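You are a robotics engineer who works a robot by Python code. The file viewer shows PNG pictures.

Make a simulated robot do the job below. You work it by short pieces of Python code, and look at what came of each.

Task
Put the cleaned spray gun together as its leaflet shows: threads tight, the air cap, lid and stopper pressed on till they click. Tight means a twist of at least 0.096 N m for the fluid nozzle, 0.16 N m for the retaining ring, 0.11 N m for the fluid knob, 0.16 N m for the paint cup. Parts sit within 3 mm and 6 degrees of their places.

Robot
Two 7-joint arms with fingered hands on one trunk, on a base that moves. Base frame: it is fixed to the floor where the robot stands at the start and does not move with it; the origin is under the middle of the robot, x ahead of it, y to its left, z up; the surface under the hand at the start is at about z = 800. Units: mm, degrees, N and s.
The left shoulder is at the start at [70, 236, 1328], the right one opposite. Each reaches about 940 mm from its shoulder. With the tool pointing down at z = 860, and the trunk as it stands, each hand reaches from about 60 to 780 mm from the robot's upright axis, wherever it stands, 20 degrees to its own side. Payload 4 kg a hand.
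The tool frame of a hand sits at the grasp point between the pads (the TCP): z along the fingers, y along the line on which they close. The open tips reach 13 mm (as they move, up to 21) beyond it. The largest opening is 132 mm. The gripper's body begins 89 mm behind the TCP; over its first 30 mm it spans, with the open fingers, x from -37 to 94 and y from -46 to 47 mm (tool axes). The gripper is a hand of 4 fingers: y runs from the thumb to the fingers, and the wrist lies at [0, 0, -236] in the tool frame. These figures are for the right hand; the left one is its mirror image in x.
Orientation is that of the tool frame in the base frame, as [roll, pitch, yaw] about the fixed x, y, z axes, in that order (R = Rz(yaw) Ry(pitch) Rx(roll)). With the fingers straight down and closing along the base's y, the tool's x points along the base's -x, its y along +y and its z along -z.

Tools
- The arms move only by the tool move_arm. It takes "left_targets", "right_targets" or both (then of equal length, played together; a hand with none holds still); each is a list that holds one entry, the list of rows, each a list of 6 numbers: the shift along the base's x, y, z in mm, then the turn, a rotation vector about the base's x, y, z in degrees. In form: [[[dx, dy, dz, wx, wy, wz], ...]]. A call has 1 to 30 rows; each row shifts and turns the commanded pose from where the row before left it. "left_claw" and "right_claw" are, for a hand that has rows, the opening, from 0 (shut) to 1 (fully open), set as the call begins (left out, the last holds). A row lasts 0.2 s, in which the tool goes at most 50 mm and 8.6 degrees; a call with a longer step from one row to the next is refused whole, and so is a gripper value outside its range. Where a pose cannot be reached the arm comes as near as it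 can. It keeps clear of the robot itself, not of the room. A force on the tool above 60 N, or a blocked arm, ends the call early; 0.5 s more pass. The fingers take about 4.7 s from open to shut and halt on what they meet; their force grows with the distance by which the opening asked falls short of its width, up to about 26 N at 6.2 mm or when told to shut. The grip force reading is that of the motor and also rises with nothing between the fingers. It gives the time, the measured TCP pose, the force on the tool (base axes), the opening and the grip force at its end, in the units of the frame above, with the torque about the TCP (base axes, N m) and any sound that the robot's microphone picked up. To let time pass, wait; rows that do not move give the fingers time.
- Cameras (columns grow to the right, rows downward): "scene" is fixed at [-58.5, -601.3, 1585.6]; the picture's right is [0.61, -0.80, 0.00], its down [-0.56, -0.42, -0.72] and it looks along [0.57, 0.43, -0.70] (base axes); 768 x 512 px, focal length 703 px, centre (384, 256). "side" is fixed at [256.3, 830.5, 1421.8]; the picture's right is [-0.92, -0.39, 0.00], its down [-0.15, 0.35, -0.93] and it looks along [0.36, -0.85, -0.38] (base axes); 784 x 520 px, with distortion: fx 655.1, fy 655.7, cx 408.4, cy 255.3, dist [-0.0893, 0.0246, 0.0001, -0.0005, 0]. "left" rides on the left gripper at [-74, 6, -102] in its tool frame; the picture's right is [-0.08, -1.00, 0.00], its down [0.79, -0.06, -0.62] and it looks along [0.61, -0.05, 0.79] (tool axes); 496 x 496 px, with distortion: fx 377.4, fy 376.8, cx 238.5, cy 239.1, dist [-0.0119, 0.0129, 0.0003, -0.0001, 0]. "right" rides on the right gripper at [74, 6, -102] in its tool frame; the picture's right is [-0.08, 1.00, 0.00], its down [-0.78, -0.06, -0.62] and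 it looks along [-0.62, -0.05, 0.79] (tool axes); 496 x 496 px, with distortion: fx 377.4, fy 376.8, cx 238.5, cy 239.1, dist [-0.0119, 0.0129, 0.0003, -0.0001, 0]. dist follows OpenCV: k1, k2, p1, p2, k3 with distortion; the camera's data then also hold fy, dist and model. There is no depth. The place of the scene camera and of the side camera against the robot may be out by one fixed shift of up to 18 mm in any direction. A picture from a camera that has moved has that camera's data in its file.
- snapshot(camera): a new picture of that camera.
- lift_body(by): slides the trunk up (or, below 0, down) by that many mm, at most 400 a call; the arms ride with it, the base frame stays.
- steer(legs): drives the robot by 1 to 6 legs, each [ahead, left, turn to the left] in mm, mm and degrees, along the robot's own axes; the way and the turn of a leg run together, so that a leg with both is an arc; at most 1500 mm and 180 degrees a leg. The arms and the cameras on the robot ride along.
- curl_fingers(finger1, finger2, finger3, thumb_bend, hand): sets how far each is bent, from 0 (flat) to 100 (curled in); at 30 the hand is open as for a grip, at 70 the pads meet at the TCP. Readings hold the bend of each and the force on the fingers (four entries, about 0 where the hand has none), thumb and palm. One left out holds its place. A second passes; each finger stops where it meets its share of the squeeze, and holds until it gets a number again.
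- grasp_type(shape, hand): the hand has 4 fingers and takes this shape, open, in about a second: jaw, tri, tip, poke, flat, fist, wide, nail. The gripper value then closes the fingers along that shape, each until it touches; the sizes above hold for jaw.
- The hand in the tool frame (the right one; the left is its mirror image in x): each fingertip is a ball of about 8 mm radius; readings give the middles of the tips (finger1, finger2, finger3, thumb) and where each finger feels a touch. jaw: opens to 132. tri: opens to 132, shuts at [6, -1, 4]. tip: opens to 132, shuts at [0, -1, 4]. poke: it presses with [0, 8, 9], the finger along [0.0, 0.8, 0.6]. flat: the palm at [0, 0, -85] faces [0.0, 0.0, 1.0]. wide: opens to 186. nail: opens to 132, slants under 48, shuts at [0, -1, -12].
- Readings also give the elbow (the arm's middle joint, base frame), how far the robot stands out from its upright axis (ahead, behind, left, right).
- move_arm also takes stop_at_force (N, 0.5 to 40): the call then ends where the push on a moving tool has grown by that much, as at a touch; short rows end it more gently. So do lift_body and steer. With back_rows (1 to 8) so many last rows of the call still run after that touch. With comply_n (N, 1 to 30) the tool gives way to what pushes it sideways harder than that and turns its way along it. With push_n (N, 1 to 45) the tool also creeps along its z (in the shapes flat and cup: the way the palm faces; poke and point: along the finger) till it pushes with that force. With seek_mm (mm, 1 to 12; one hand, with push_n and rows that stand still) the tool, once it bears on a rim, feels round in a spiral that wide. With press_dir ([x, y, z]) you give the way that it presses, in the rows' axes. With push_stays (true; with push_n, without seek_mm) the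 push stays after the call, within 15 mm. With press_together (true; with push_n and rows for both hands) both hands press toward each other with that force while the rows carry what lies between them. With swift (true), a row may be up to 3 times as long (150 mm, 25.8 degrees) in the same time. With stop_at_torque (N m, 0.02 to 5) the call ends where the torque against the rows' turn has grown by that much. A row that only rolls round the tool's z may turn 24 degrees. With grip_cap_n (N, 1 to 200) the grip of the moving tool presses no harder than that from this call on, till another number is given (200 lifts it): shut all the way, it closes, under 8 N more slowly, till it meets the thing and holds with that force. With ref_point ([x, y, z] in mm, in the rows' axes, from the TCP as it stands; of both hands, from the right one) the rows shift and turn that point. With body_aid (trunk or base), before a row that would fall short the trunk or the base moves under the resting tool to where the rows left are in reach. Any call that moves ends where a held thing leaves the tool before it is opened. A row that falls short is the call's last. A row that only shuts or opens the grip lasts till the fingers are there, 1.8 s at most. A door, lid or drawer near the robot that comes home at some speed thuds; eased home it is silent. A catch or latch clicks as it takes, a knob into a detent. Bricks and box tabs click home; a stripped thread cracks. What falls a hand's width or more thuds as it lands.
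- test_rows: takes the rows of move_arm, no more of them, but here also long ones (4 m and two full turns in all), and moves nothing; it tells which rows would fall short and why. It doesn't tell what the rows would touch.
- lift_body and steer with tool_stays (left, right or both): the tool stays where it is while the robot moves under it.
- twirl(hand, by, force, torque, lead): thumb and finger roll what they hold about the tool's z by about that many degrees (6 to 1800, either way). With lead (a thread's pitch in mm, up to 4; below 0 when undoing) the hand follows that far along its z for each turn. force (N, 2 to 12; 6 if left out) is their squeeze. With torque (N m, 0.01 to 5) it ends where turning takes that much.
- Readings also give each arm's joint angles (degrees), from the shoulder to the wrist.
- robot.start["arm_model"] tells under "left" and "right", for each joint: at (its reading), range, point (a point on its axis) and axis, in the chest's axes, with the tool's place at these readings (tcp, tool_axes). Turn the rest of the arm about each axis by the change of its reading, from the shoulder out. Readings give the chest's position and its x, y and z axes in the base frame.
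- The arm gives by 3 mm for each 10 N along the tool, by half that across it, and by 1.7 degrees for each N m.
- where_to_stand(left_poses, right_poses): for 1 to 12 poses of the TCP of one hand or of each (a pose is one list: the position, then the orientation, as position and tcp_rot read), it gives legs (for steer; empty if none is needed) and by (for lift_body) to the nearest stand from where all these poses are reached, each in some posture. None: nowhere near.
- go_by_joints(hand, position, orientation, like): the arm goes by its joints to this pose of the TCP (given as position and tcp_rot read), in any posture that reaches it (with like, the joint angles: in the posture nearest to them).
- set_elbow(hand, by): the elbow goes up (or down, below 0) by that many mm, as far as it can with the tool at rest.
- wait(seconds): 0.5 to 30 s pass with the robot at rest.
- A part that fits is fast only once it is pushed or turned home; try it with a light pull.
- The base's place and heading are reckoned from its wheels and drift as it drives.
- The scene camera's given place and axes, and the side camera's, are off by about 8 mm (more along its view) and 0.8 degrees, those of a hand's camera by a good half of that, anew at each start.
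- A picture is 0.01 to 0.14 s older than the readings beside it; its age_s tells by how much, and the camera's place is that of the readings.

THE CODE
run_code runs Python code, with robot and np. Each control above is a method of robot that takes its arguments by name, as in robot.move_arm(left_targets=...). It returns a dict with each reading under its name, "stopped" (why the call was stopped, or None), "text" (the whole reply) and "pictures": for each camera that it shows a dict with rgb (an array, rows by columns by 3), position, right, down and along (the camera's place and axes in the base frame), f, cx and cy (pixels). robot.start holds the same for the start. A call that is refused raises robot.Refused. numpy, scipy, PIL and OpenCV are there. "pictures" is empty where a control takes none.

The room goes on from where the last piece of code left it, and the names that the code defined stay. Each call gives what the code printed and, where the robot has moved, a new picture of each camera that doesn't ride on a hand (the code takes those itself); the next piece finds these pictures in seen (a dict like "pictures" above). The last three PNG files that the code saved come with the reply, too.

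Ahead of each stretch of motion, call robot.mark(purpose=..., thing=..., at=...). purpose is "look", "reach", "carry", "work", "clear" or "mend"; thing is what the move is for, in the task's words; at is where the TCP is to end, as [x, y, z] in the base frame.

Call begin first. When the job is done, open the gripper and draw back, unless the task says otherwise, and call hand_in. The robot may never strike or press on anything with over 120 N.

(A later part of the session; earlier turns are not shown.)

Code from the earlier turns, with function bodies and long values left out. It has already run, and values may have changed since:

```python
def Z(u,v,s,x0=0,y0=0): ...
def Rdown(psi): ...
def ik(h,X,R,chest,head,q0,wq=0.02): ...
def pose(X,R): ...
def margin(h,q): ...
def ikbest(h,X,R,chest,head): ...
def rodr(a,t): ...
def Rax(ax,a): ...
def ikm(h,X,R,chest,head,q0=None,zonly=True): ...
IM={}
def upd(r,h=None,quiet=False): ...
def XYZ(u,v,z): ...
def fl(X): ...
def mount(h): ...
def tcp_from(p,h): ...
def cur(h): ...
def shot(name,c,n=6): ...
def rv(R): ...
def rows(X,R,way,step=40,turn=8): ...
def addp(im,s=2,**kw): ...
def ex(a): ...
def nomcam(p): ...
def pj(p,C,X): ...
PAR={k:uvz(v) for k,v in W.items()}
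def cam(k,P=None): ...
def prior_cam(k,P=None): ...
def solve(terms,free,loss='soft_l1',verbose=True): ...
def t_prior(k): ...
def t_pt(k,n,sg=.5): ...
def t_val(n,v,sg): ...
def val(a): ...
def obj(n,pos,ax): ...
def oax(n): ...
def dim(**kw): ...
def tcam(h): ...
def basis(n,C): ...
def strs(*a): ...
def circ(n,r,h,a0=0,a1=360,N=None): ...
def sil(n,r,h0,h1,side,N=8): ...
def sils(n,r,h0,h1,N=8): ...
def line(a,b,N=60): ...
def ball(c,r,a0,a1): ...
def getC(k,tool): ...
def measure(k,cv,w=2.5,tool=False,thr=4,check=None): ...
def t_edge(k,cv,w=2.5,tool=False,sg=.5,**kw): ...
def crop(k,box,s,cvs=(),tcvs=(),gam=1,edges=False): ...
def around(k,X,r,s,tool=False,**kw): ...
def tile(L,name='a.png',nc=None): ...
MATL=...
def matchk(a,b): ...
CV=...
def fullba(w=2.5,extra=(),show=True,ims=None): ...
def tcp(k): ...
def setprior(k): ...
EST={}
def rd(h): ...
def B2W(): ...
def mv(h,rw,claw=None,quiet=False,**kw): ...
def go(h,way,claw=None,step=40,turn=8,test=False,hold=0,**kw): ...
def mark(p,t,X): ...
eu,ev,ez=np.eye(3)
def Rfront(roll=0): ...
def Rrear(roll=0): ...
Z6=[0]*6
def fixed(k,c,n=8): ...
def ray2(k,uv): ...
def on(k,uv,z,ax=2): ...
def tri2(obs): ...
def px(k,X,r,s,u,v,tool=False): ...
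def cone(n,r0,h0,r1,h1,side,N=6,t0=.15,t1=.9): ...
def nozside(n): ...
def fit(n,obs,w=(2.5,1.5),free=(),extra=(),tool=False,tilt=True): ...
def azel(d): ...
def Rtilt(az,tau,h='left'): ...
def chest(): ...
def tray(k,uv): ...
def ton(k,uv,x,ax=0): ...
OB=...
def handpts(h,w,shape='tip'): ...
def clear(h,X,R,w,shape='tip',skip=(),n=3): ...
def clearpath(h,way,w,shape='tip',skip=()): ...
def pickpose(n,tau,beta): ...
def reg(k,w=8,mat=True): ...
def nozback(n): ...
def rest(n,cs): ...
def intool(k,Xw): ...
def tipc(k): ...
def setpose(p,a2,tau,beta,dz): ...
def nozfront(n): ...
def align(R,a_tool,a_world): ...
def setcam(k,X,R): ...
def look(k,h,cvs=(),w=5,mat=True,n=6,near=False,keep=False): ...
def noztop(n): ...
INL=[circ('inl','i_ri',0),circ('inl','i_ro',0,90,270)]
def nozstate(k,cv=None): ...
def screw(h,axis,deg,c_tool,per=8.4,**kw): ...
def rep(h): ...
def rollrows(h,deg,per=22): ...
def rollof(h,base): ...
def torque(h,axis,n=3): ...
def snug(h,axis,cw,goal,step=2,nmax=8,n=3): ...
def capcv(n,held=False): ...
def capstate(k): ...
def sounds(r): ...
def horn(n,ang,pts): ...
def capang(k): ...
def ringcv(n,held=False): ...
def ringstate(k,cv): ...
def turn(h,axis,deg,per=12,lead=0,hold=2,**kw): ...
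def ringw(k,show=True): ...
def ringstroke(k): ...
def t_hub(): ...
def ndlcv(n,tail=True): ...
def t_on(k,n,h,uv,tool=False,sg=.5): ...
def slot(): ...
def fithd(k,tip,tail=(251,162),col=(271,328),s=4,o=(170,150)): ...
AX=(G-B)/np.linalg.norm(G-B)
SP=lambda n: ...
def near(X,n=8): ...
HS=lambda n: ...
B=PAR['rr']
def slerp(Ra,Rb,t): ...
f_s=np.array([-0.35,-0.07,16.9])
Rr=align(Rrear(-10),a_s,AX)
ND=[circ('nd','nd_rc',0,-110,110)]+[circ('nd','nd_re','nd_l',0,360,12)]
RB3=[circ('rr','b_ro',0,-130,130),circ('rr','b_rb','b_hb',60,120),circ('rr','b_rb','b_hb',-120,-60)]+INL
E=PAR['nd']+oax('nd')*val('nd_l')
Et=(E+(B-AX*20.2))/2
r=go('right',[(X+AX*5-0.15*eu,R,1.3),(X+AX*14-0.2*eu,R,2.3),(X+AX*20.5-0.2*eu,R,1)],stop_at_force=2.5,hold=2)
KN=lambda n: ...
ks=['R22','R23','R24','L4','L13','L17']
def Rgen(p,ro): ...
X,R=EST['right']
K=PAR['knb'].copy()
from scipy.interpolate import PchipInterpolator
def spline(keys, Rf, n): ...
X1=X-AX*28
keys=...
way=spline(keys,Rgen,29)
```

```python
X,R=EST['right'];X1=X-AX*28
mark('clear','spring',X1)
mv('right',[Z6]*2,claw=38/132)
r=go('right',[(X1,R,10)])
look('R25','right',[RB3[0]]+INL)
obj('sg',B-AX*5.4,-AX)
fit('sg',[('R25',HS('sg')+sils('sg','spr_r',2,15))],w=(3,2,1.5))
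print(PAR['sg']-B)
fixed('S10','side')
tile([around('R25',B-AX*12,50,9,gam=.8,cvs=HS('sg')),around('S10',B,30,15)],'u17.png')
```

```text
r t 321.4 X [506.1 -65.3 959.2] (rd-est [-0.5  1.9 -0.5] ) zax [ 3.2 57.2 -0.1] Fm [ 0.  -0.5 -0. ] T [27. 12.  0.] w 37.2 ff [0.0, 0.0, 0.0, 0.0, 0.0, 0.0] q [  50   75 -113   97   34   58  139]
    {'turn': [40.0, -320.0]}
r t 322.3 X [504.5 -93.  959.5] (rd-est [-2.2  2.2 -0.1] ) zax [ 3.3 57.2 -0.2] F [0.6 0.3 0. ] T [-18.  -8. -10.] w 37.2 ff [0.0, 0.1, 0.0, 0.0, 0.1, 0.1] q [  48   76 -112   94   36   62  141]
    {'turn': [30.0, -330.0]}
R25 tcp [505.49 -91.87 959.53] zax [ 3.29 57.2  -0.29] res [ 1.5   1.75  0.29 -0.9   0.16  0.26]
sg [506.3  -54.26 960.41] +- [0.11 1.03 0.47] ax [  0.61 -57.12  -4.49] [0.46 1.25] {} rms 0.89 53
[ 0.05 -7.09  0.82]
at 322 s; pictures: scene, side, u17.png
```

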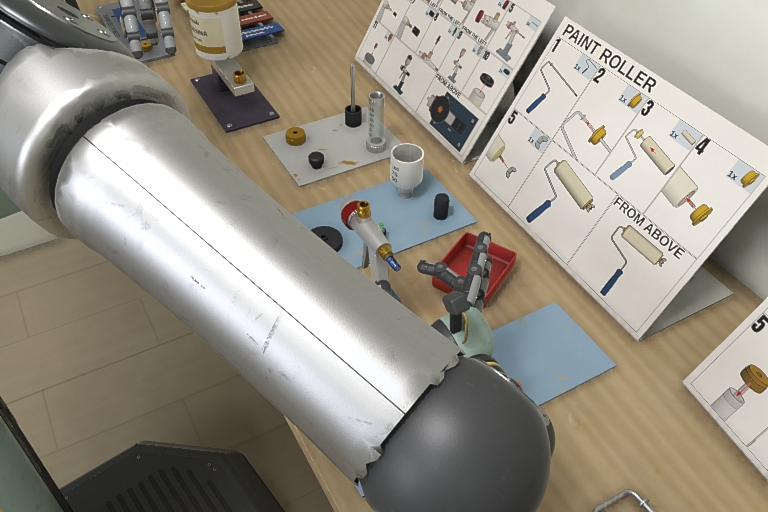

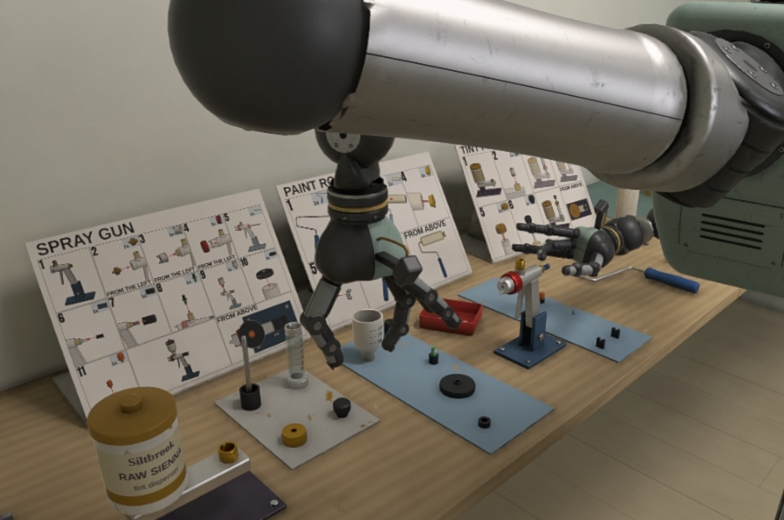

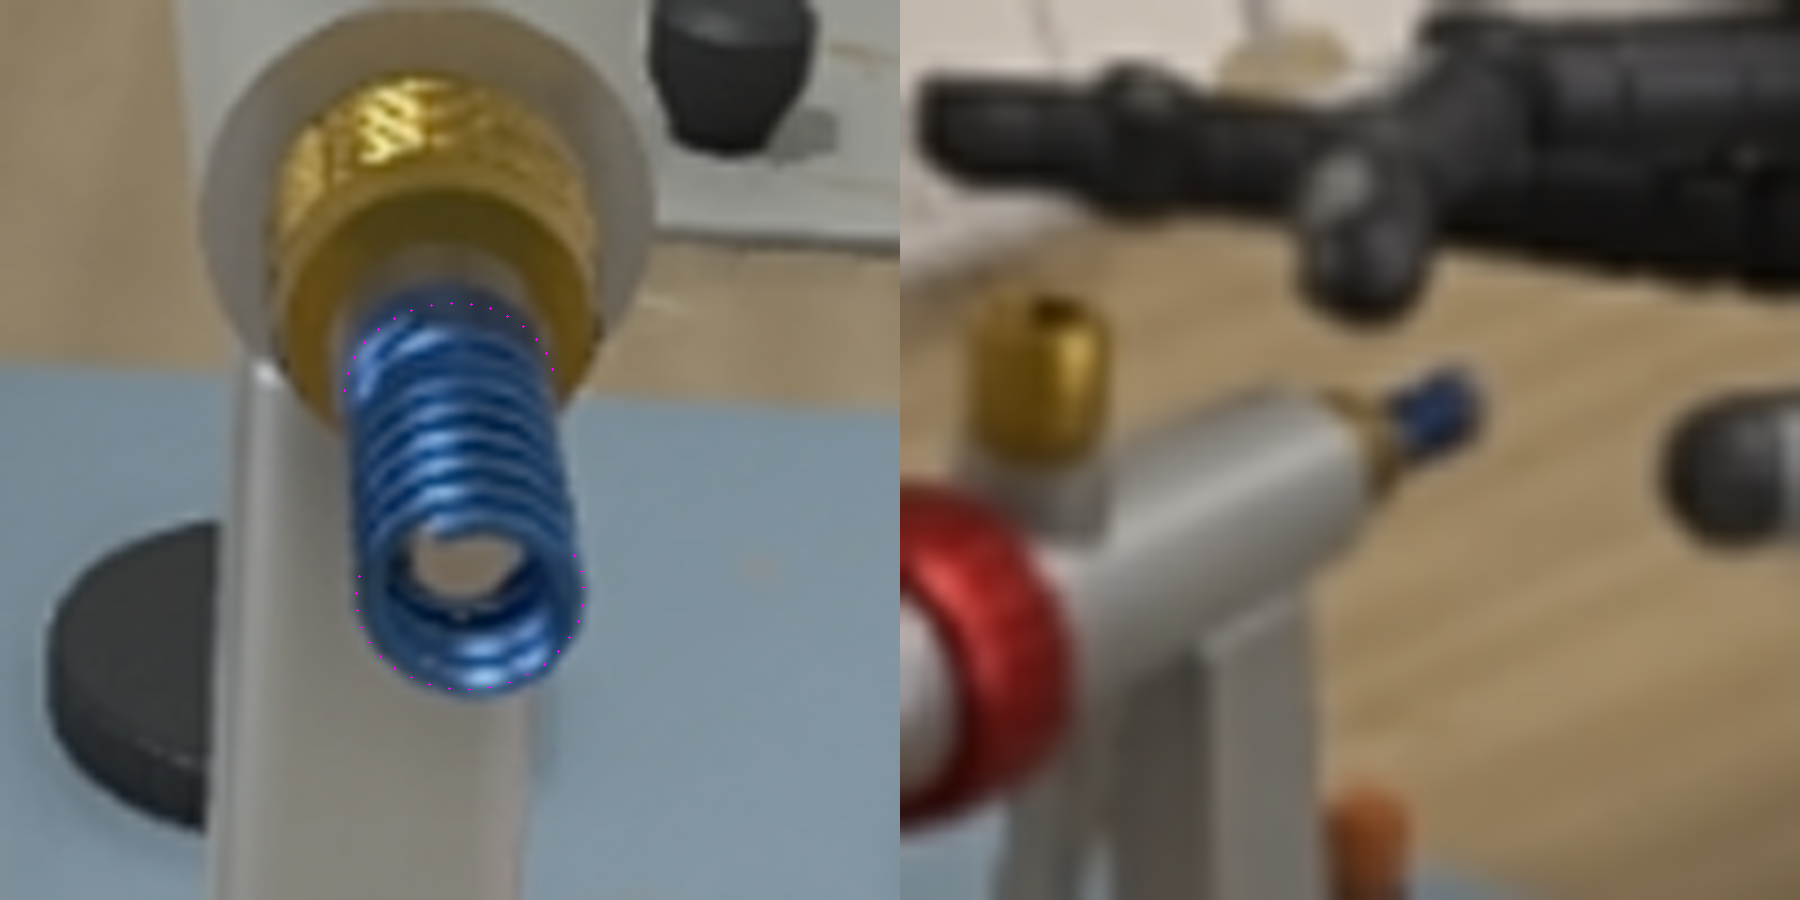

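```python
OB.pop('spring');OB['tail']=[(506.3,-52,5,954,965),(506.3,-60,5,953,965),(506.3,-67,5,953,965)]
X,R=EST['right'];K=PAR['knb'].copy()
keys=[(0,X,(0,-10)),(2,[512,-108,970],(5,-24)),(5,[550,-110,990],(15,-47)),(12,[650,-30,1000],(48,-100)),(20,[700,90,950],(80,-165)),(26,K+[0,0,24],(90,-210))]
way=spline(keys,Rgen,29)
c=clearpath('right',way,38);print(c,len(rows(X,R,way,50,8.6)))
if c[0][0]>8:
    mark('reach','fluid knob',K-[0,0,11])
    r=go('right',way,turn=8.55)
    look('R26','right',KN('knb'))
    print(intool('R26',K))
    tile([crop('R26',[0,0,496,496],2,cvs=CV['R26']+MATL)],'u18.png')
```

```text
[(15.7, 'knob'), (22.6, 'tail'), (34.4, 'gun'), (36.8, 'strainer')] 29
r t 329.3 X [709.5 127.5 867.2] (rd-est [ 0.9 -2.4  0.9] ) zax [ -0.1  -0.2 -57.3] F [-1.1 -0.3 -0.2] T [22. -1. 10.] w 37.6 ff [0.0, 0.0, 0.0, 0.0, 0.1, 0.1] q [  90    4 -126   59  -58   18  -50]
    {'turn': [240.0, -130.0]}
R26 tcp [709.59 127.32 866.61] zax [ -0.18  -0.14 -57.3 ] res [ 0.18 -0.3  -0.9   0.2   0.34 -0.54]
[-2.75 -0.47 24.33]
at 329 s; pictures: scene, side, u18.png
```

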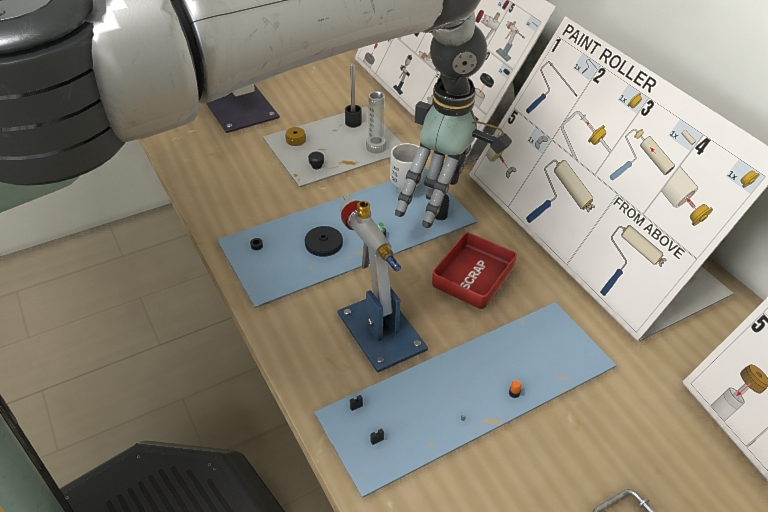

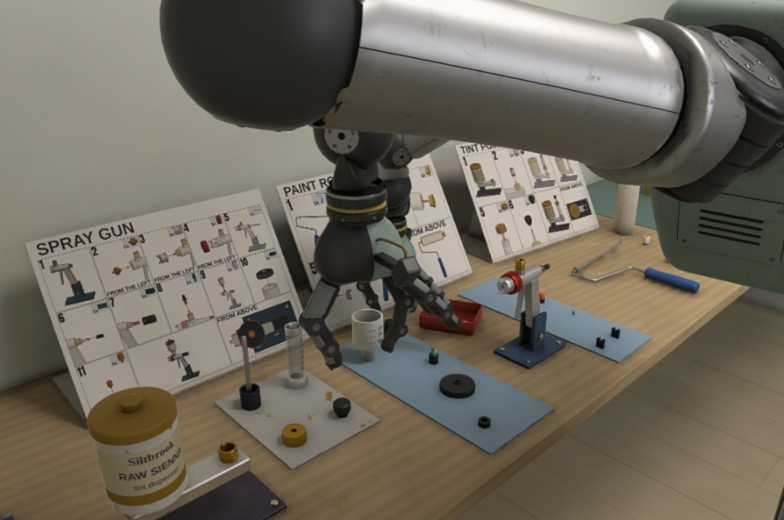

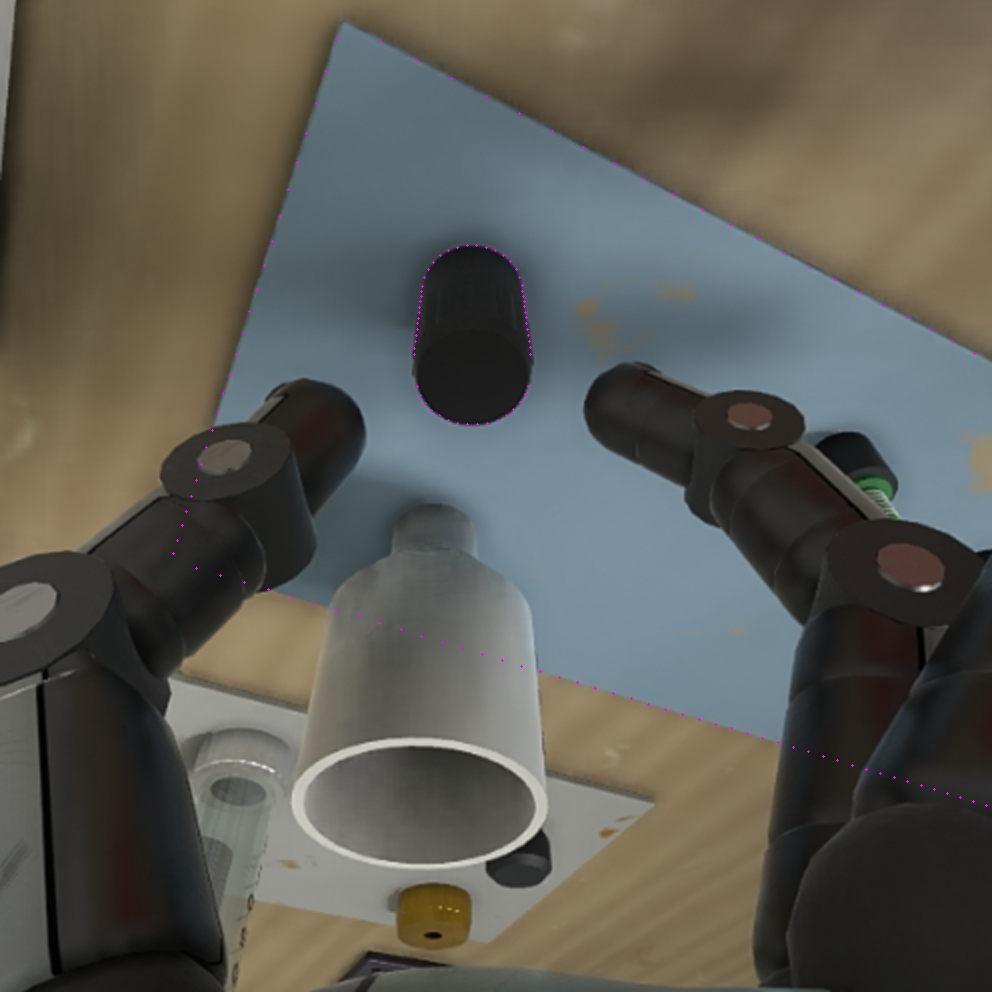

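```python
Rk=Rdown(120);Pk=K-[0,0,11]-Rk@[-0.1,-0.4,0]
print(clear('right',Pk,Rk,32,n=5))
r=go('right',[(Pk+[0,0,18],Rk,10),(Pk,Rk,7)],claw=32/132,hold=1)
look('R27','right',KN('knb'),near=True)
print(intool('R27',K),intool('R27',K-[0,0,38.6]),IM['R27']['tips'])
tile([around('R27',K-[0,0,15],90,5,cvs=CV['R27'],tcvs=tipc('R27'),gam=.6)],'u19.png')
```

```text
[(3.7, 'knob'), (14.9, 'table'), (17.8, 'strainer'), (30.8, 'tray'), (31.1, 'cup')]
r t 331.0 X [706.5 130.1 831.7] (rd-est [-1.8  0.5  0.4] ) zax [ -0.2  -0.1 -57.3] F [ 0.2  0.6 -0.6] T [-58.   7.  10.] w 31.5 ff [0.0, 0.0, 0.0, 0.0, 0.1, 0.0] q [  86    2 -128   54  -56   17  -51]
    {'turn': [260.0, -130.0]}
R27 tcp [706.61 129.67 831.15] zax [ -0.22  -0.1  -57.3 ] res [ 0.15 -0.62 -0.78 -0.16 -0.03 -0.25]
[  0.79  -1.73 -11.13] [ 0.8  -1.9  27.47] [[ 23.4  98.7  -8.7]
 [ -0.5  23.9   4.9]
 [-22.3 101.8 -12. ]
 [  0.  -25.1   3.4]]
at 331 s; pictures: scene, side, u19.png
```

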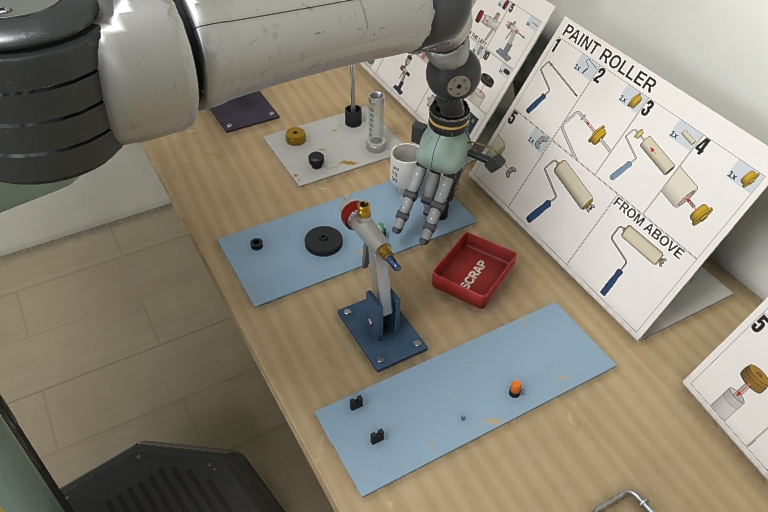

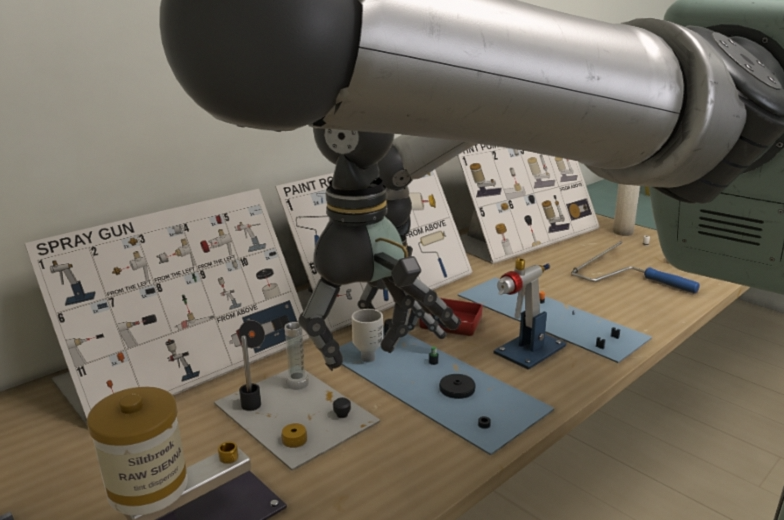

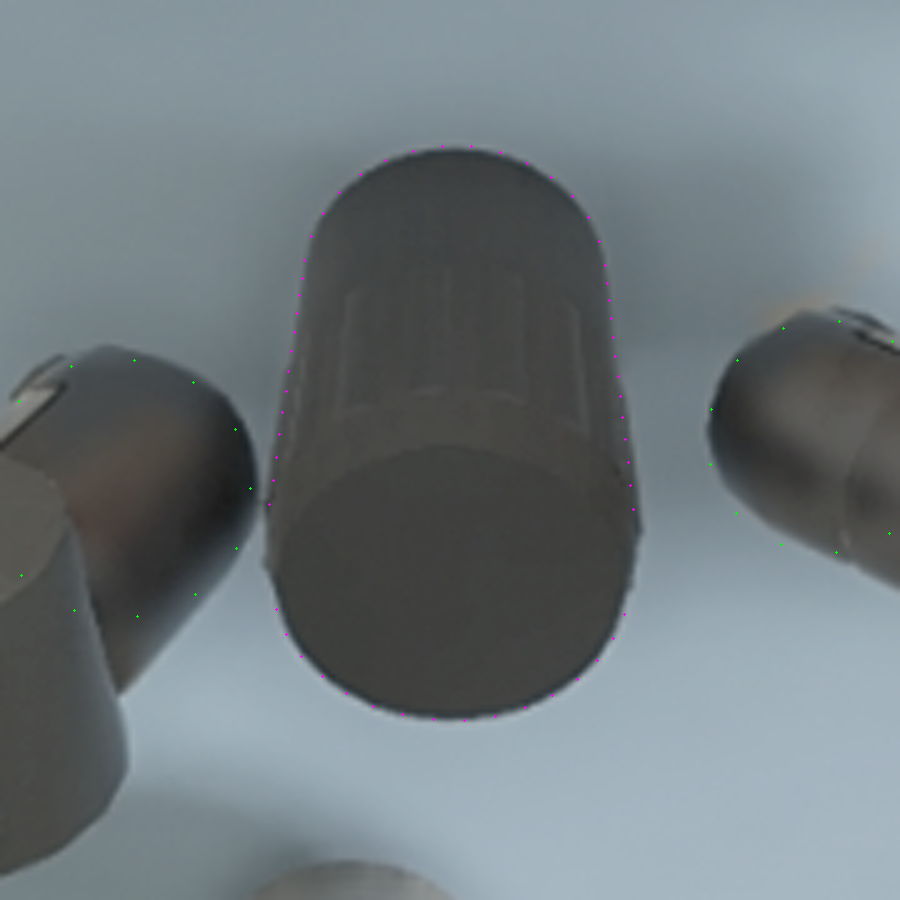

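```python
X,R=EST['right'];d=R@[0.7,-1.5,0]
r=mv('right',[np.r_[d,0,0,0]]+[Z6]*7,claw=0,grip_cap_n=5)
look('R28','right',[],near=True)
ff=r['right_finger forces']
if ff[1]>2.5 and r['right_gripper_width']>15:
    X,R=EST['right'];mark('carry','fluid knob',B-AX*30)
    r=go('right',[(X+[0,0,32],R,8)])
    look('R29','right',[])
    obj('hk',[0,-.2,-11.1],[0,0,-1])
    fit('hk',[('R29',KN('hk'))],w=(4,3,2,1.5),tool=True,extra=[(lambda:np.array([(PAR['hk'][2]+11.1)/.5]),['hk'],1)])
    tile([around('R28',np.array([0,0,5.]),90,5,tool=True,gam=.6),around('R29',np.array([0,0,5.]),90,5,tool=True,gam=.6,tcvs=KN('hk'))],'u20.png')
```

```text
r t 333.1 X [708.6 130.5 832.7] (rd-est [0.4 0.6 1.5] ) zax [ -0.2  -0.1 -57.3] Fm [0.  0.2 0. ] T [-45.   2. -20.] w 20.9 ff [0.1, 4.3, 0.1, 0.1, 4.6, 0.0] q [  86    2 -128   53  -56   18  -52]
    {'right_touch': [None, [1.3, 12.2, 5.2], None, [-0.6, -12.4, 2.8]], 'turn': [260.0, -130.0]}
R28 tcp [708.57 130.43 831.55] zax [ -0.18  -0.15 -57.3 ] res [-0.23  0.21 -1.42 -0.82 -0.4  -0.07]
r t 334.4 X [709.9 130.8 864.3] (rd-est [1.3 0.4 0.7] ) zax [ -0.1  -0.1 -57.3] F [ 0.4  0.4 -0.3] T [ -9.  -4. -10.] w 20.9 ff [0.1, 4.4, 0.0, 0.0, 4.5, 0.1] q [  89    3 -126   58  -58   18  -51]
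    {'right_touch': [None, [1.2, 11.9, 5.3], None, [0.0, -12.4, 3.1]], 'turn': [250.0, -130.0]}
R29 tcp [709.13 129.91 863.19] zax [ -0.13  -0.15 -57.3 ] res [-1.04 -0.95 -1.33 -1.12 -0.09  0.33]
hk [  0.85   0.03 -11.38] +- [0.4  0.09 0.36] ax [  0.4    0.18 -57.3 ] [0.46 0.18] {} rms 0.75 58
at 334 s; pictures: scene, side, u20.png
```

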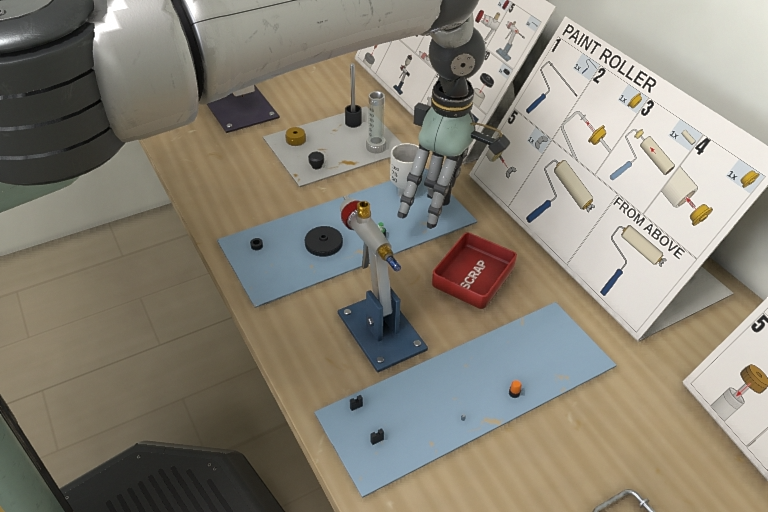

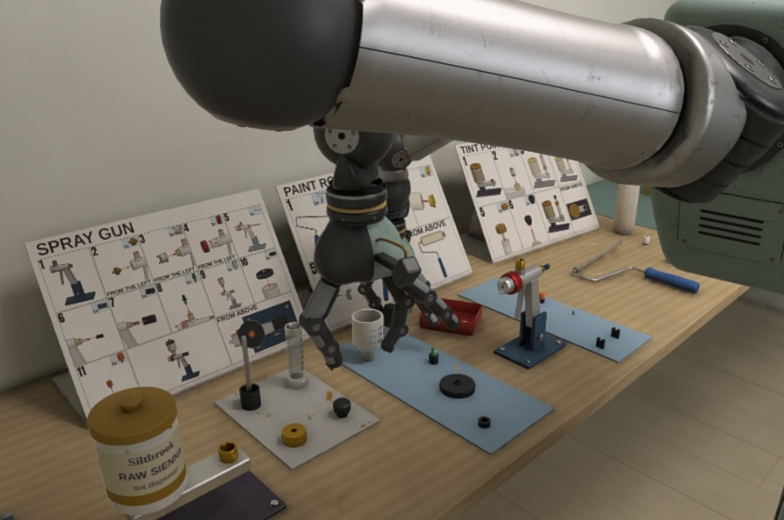

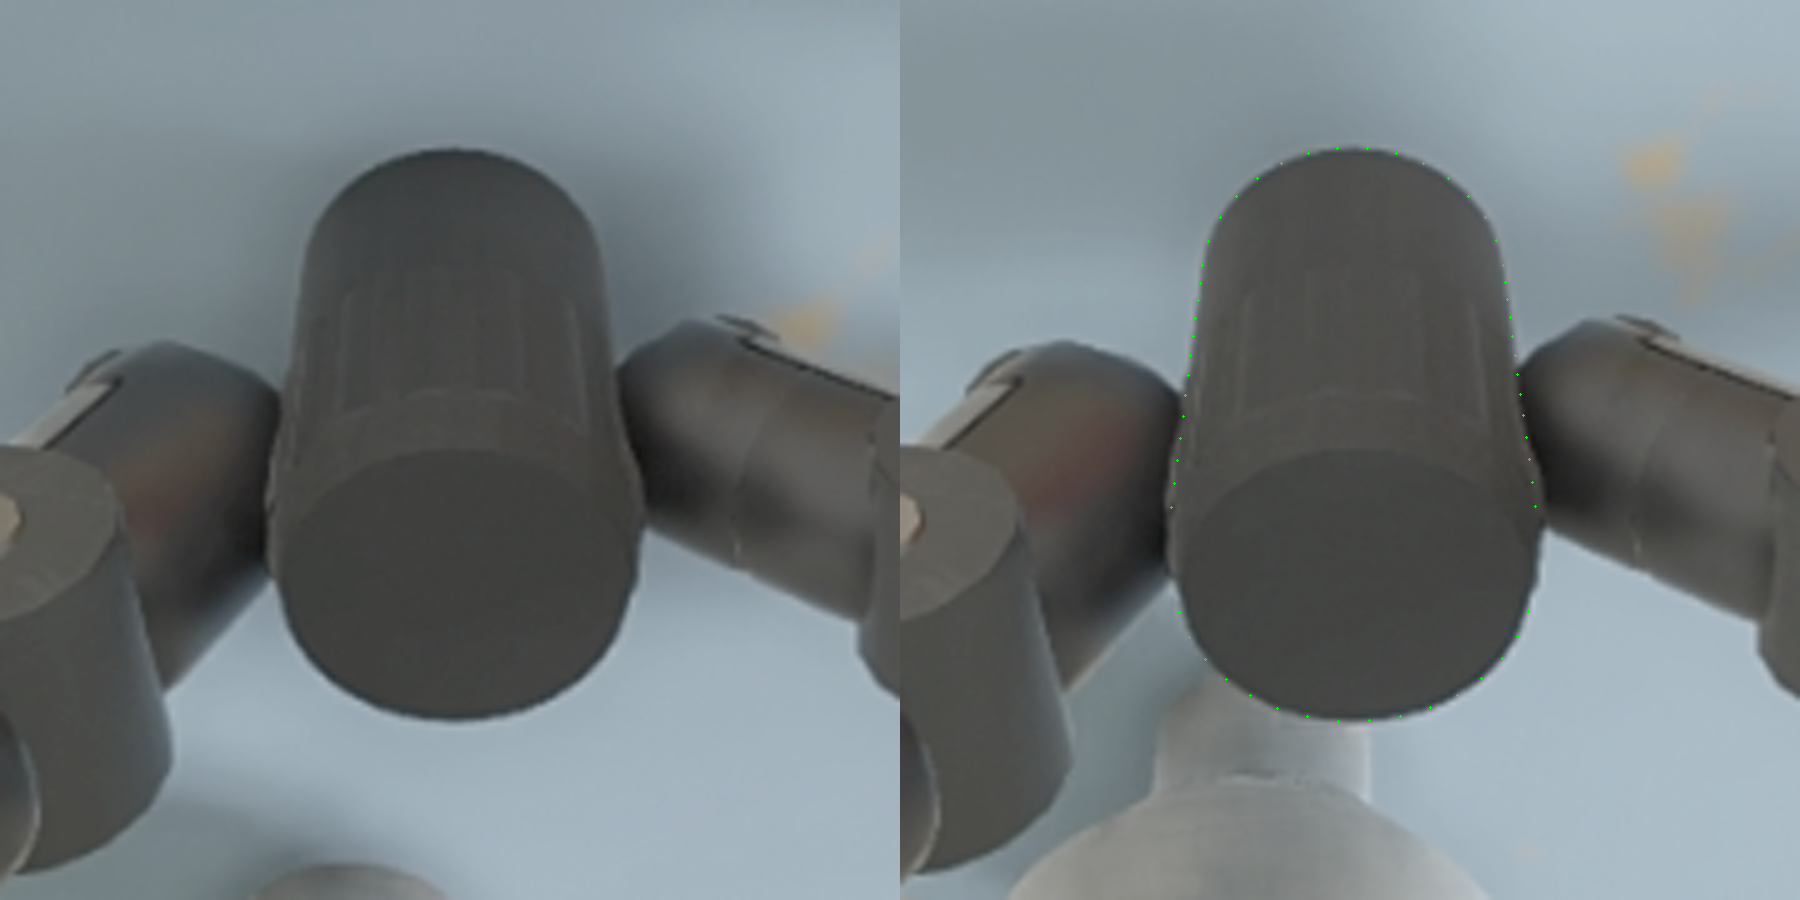

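```python
OB.pop('knob');X,R=EST['right']
f_k=np.array([0.2,-0.1,27.8]);ro=-305
P=B-AX*33-Rrear(ro)@f_k
keys=[(0,X,(90,-210)),(4,[700,105,945],(84,-220)),(10,[650,-30,995],(52,-250)),(16,[555,-122,985],(14,-288)),(19,[515,-122,964],(2,-302)),(21,P,(0,ro))]
way=spline(keys,Rgen,23)
c=clearpath('right',way,22);print(c,len(rows(X,R,way,50,8.6)))
print(min(np.linalg.norm(w[0]+w[1]@f_k-(B-AX*23)) for w in way))
go('right',way+[(P+AX*40,Rrear(ro))],test=True)
```

```text
[(25.8, 'tail'), (38.5, 'cup'), (41.4, 'strainer'), (46.1, 'gun')] 25
10.000000000000004
29 every row is in reach
right fingertips at the last pose, as now bent (base frame): [[498.0, -292.0, 905.0], [448.0, -267.0, 944.0], [466.0, -283.0, 871.0], [427.0, -260.0, 975.0]]
at 334 s; pictures: scene, side
```

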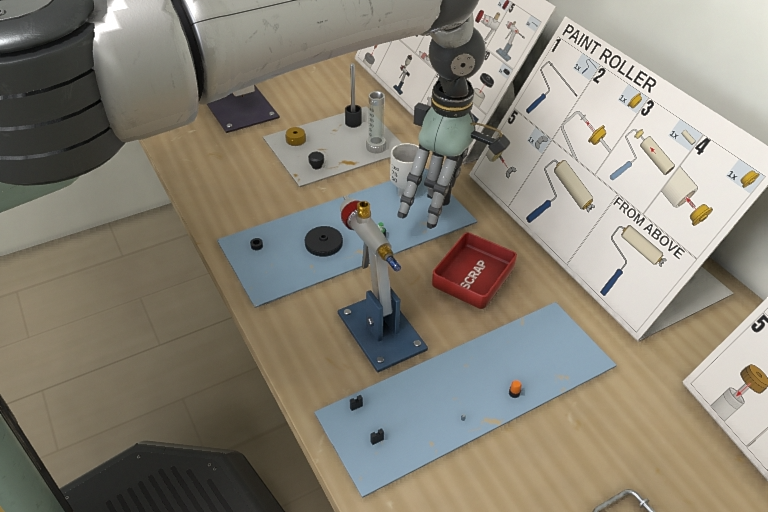

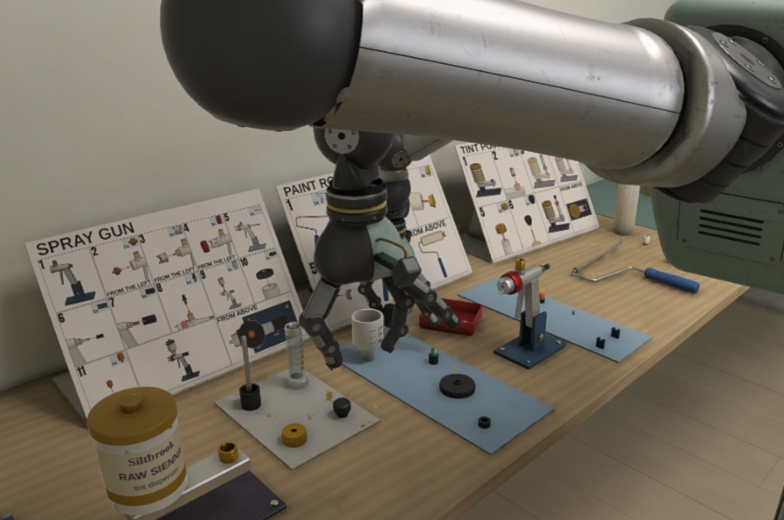

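```python
for z in(805,808): print(on('R22',Z(392,726,2),z),on('R22',Z(468,726,2),z))
r=go('right',way,turn=8.55,hold=1)
look('R30','right',[RB3[0]]+INL)
fit('hk',[('R30',KN('hk'))],w=(4,3,2,1.5),tool=True,extra=[(lambda:np.array([(PAR['hk'][2]+10.8)/.2]),['hk'],1)])
tile([crop('R30',[0,0,496,496],2,cvs=CV['R30']+MATL,tcvs=KN('hk'))],'u21.png')
tile([crop('R22',[140,240,300,440],5,gam=.7),crop('R15',[170,80,330,280],5,gam=.7)],'u22.png')
```

```text
[494.19 -51.48 805.  ] [520.29 -51.27 805.  ]
[494.14 -53.41 808.  ] [519.91 -53.21 808.  ]
r t 340.5 X [ 506.9 -108.1  960.3] (rd-est [ 0.7 -0.1  0.9] ) zax [-0.3 57.3  0.3] F [-0.3 -0.6 -0.7] T [-17.  14.  10.] w 20.6 ff [0.0, 4.6, 0.0, 0.0, 4.5, 0.0] q [  50   74 -116   88   44   67 -147]
    {'right_touch': [None, [0.8, 12.0, 4.5], None, [0.5, -12.6, 3.2]], 'turn': [360.0, -40.0]}
R30 tcp [ 507.86 -108.98  959.53] zax [-0.12 57.3   0.27] res [ 1.05 -1.31 -0.85 -0.66 -0.27 -0.77]
hk [  0.26   0.19 -10.89] +- [0.24 0.08 0.2 ] ax [ -0.08   0.38 -57.3 ] [0.32 0.17] {} rms 0.69 57
at 340 s; pictures: scene, side, u21.png, u22.png
```

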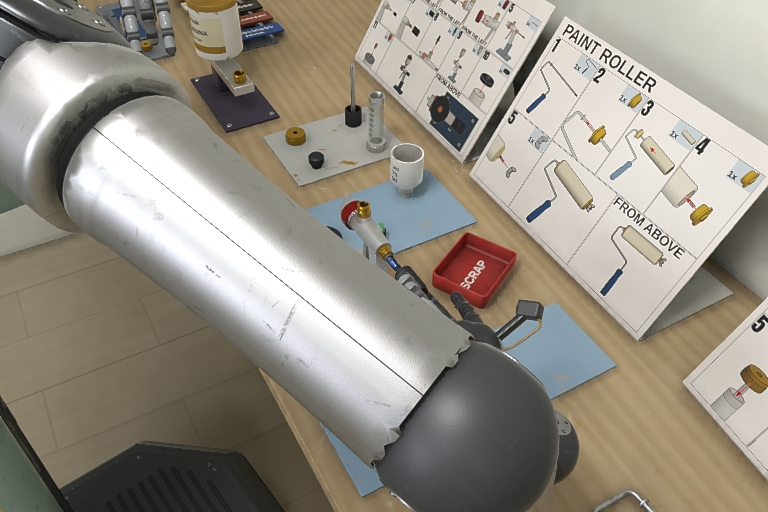

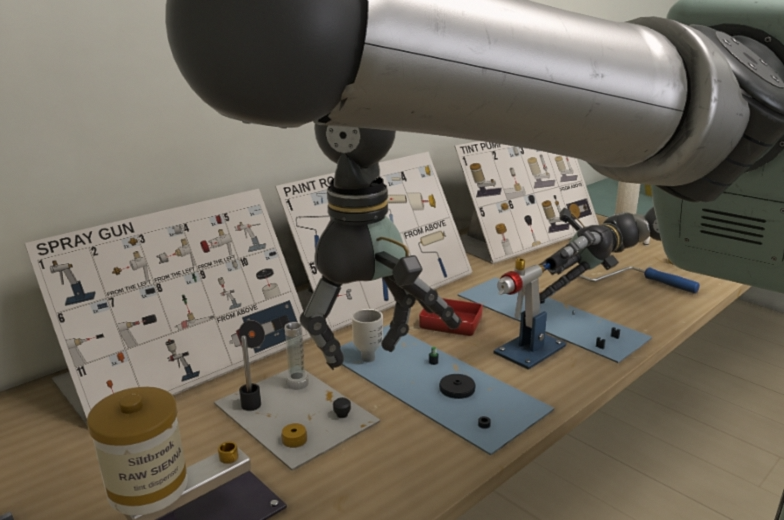

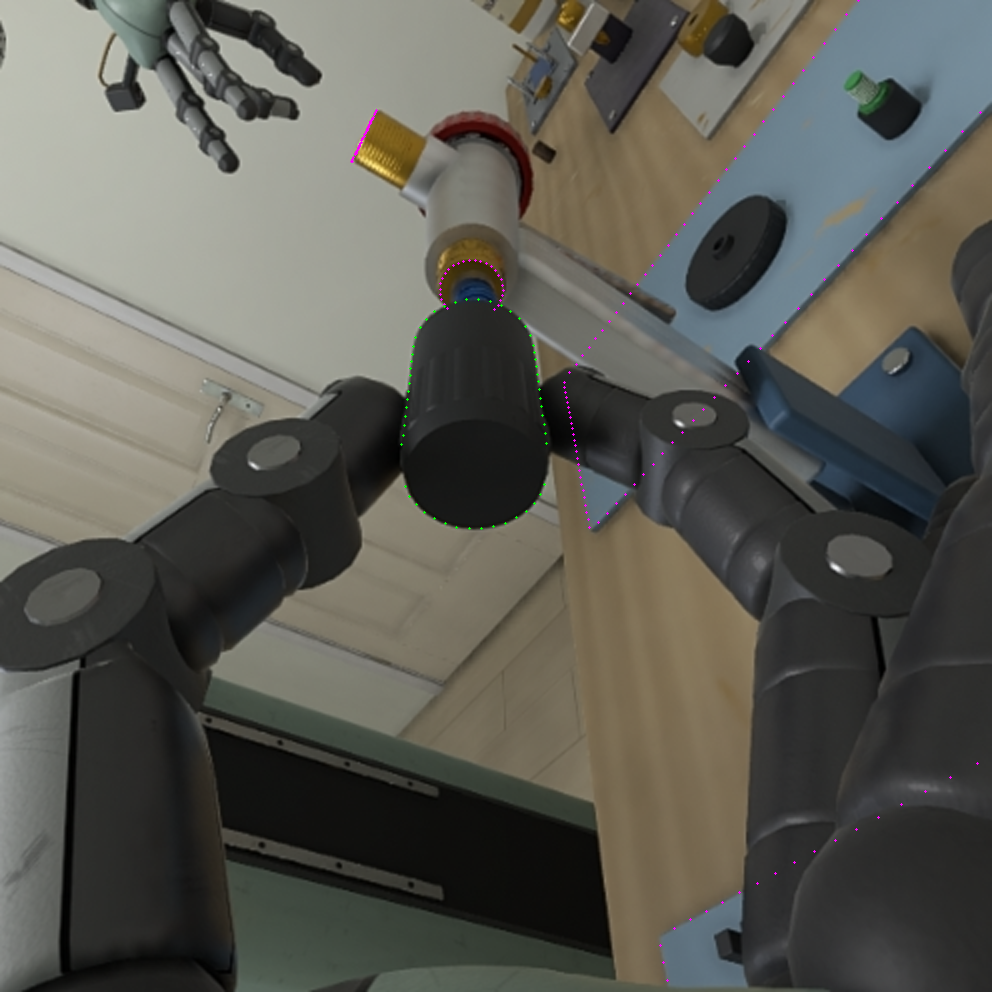

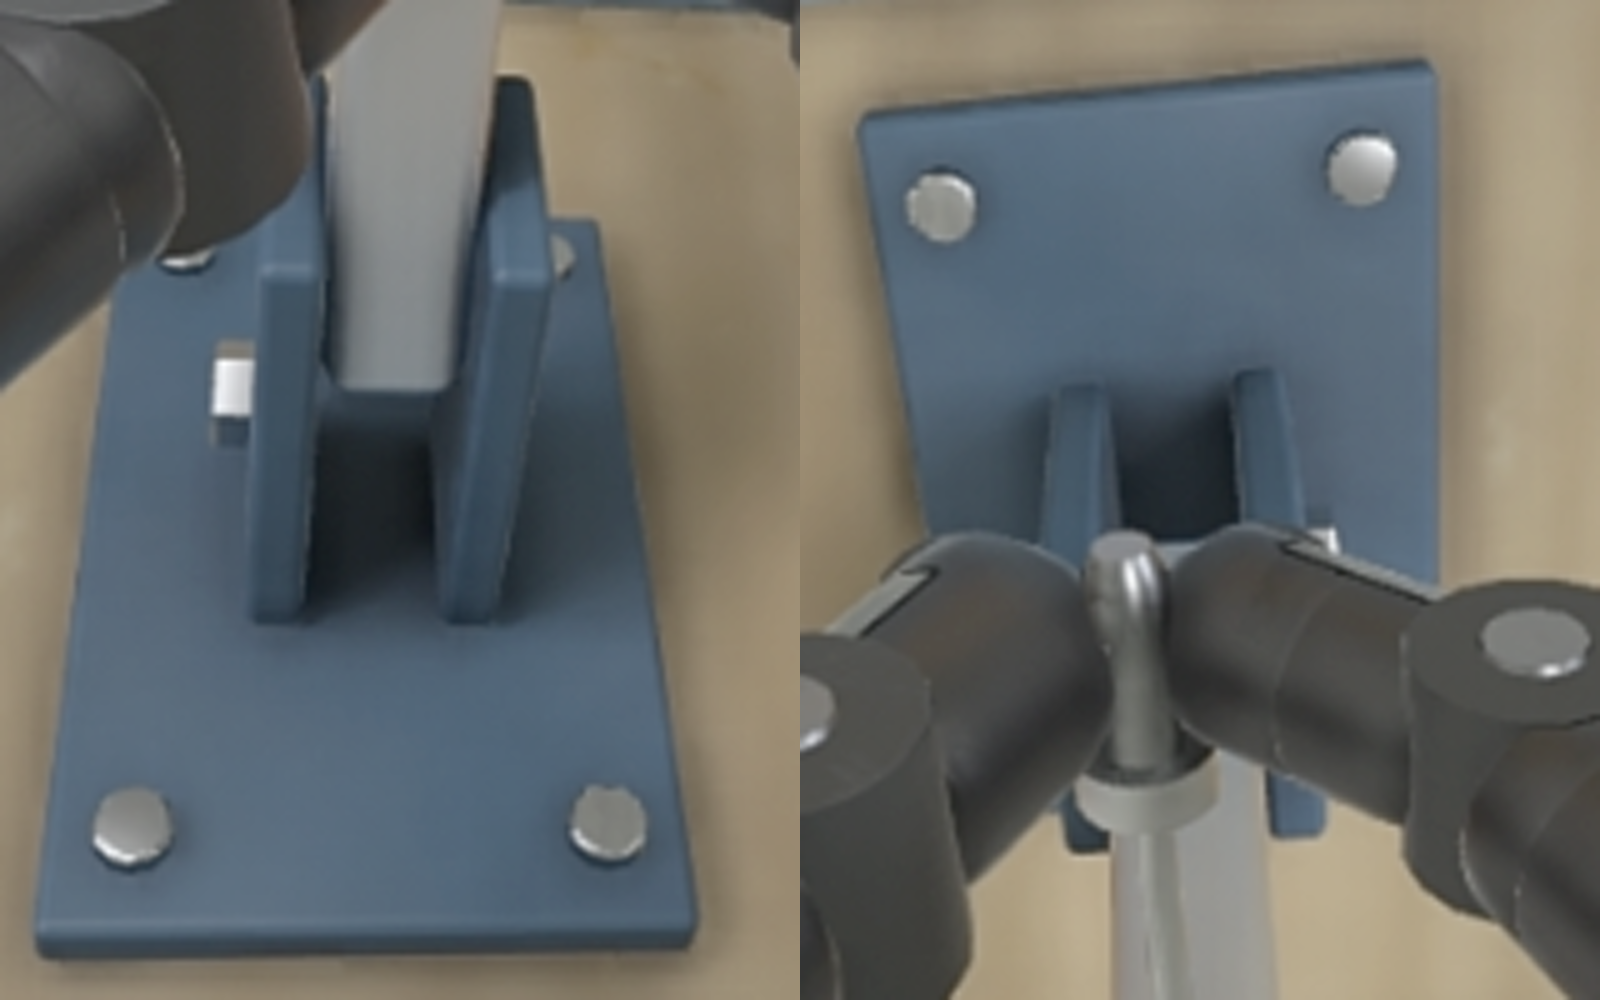

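```python
X,R=EST['right'];Rr=Rrear(ro)
f_k=PAR['hk']+oax('hk')*val('k_h');print(f_k,'mouth',X+R@f_k-B)
r=go('right',[(B-AX*27-Rr@f_k,Rr,3.5),(B-AX*4-Rr@f_k,Rr,4)],hold=1,stop_at_force=2.5)
look('R31','right',INL+RB3[1:3],near=True)
fit('hk',[('R31',KN('hk'))],w=(3,2,1.5),tool=True,extra=[(lambda:np.array([(PAR['hk'][2]+10.8)/.2]),['hk'],1)])
X,R=EST['right'];f_k=PAR['hk']+oax('hk')*val('k_h');print(f_k,'mouth',X+R@f_k-B)
fixed('S11','side');fixed('C11','scene')
tile([around('R31',B-AX*12,100,4,gam=.7,cvs=RB3,tcvs=KN('hk')),around('S11',B,30,13),around('C11',B,30,13)],'u23.png')
```

```text
[ 0.32 -0.07 27.69] mouth [  1.77 -34.12   0.32]
r t 342.6 X [505.6 -77.3 959.6] (rd-est [-0.5  1.5  0.2] ) zax [-0.2 57.3 -0.1] F [-0.9 -0.3 -1. ] T [19. 30. 10.] w 20.6 ff [0.1, 4.5, 0.1, 0.1, 4.5, 0.0] q [  55   73 -119   92   39   62 -152]
    {'right_touch': [None, [1.7, 12.0, 4.8], None, [0.4, -11.8, 2.7]], 'turn': [360.0, -30.0]}
R31 tcp [505.92 -77.53 959.23] zax [-0.11 57.3  -0.27] res [ 0.42 -0.22 -0.17 -0.97 -0.14 -0.19]
hk [  0.26   0.21 -10.9 ] +- [0.24 0.08 0.2 ] ax [ -0.15   0.4  -57.3 ] [0.32 0.17] {} rms 0.71 58
[ 0.36 -0.07 27.68] mouth [-0.13 -2.68 -0.23]
at 343 s; pictures: scene, side
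```

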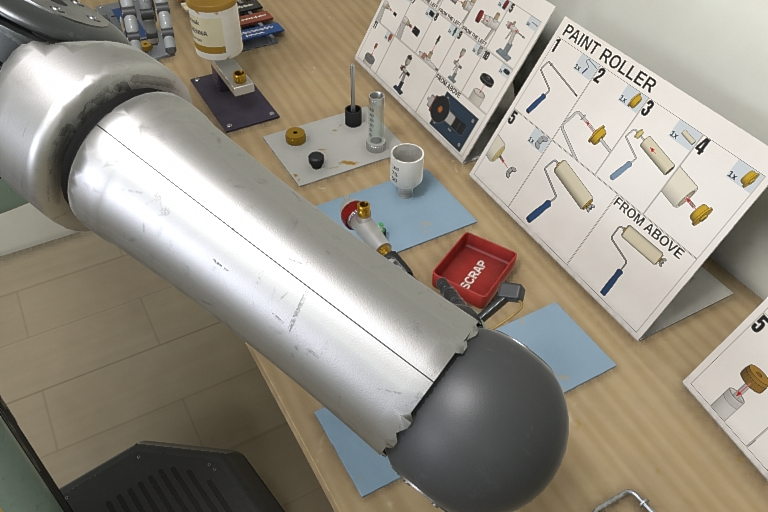

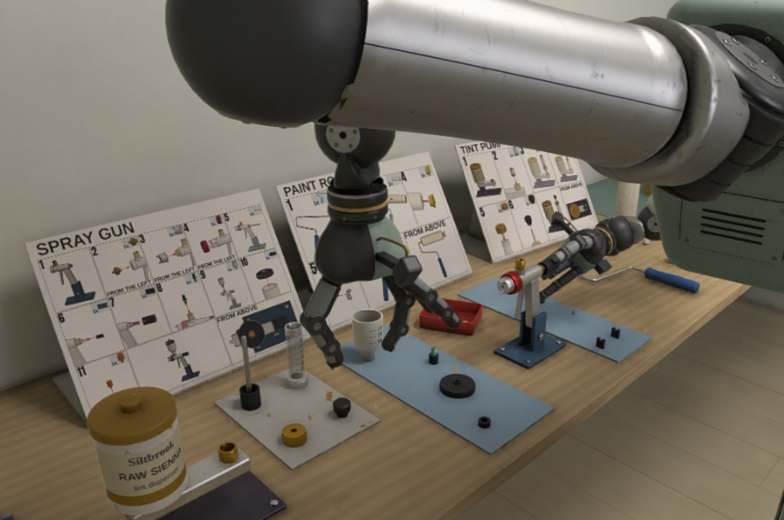

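```python
import time
X,R=EST['right'];mark('work','fluid knob',X+AX*13)
r=go('right',[(X+AX*13.5-0.2*eu+0.1*ez,R,1.1)],hold=2,stop_at_force=2.5)
print(sounds(r))
look('R32','right',INL,near=True)
fit('hk',[('R32',KN('hk'))],w=(3,2,1.5),tool=True,extra=[(lambda:np.array([(PAR['hk'][2]+10.8)/.4]),['hk'],1)])
X,R=EST['right'];f_k=PAR['hk']+oax('hk')*val('k_h');print(f_k,'mouth',X+R@f_k-B)
fixed('S12','side');fixed('C12','scene')
tile([around('R32',B-AX*12,100,4,gam=.7,cvs=RB3,tcvs=KN('hk')),around('S12',B,30,13),around('C12',B,30,13)],'u24.png');time.sleep(.3)
```

```text
r t 345.1 X [505.  -69.3 959.1] (rd-est [0. 0. 0.] ) zax [-0.2 57.3 -0.1] F [0.6 0.7 3. ] T [ 5. 13. 10.] w 20.3 ff [0.0, 3.4, 0.0, 0.0, 5.2, 0.0] q [  55   72 -120   94   38   61 -153]
  STOP stopped in row 10 (right hand): the force on the tool changed by as much as was asked; the commanded pose now lies on the row's line, as far along as the tool got {'right_touch': [None, [2.2, 10.6, 5.7], None, [-0.1, -11.5, 2.9]], 'turn': [360.0, -30.0]}
{}
R32 tcp [505.23 -69.53 959.18] zax [-0.22 57.3  -0.19] res [ 0.23 -0.34  0.27 -0.68  0.02 -0.24]
hk [  1.95   0.08 -11.02] +- [0.37 0.09 0.33] ax [  0.01  -0.01 -57.3 ] [0.45 0.19] {} rms 0.93 54
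[ 1.94  0.09 27.56] mouth [0.52 5.21 0.54]
at 345 s; pictures: scene, side
```

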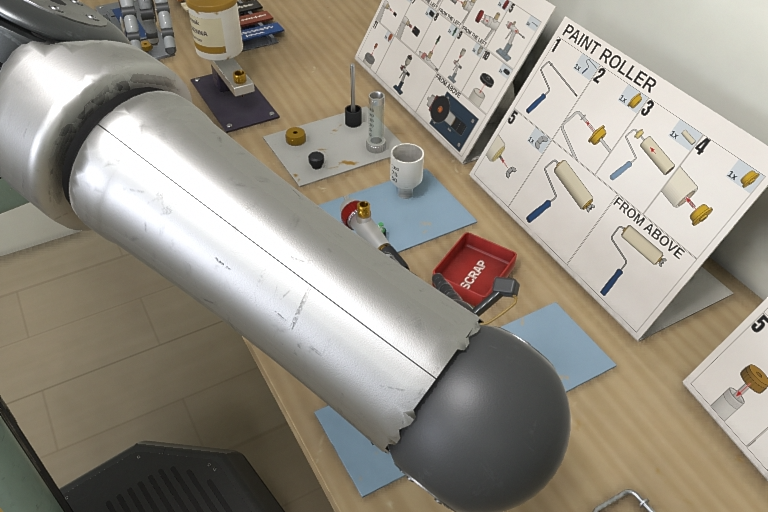

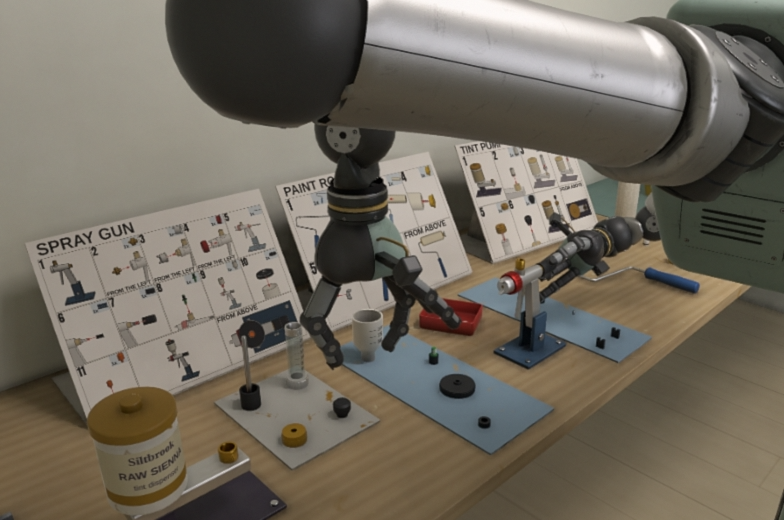

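```python
import os,glob
print(os.getcwd(),len(glob.glob('*.png')),sorted(glob.glob('*.png'),key=os.path.getmtime)[-5:])
for f in glob.glob('u*.png'):
    if f not in('u24.png',): os.remove(f)
tile([around('R31',B-AX*12,100,4,gam=.7,cvs=RB3),around('R32',B-AX*12,100,4,gam=.7,cvs=RB3,tcvs=KN('hk')),around('S12',B,30,13),around('C12',B,30,13)],'v1.png',2)
```

```text
/workdir/runs/start0 40 ['u20.png', 'u21.png', 'u22.png', 'u23.png', 'u24.png']
at 345 s; pictures: v1.png
```

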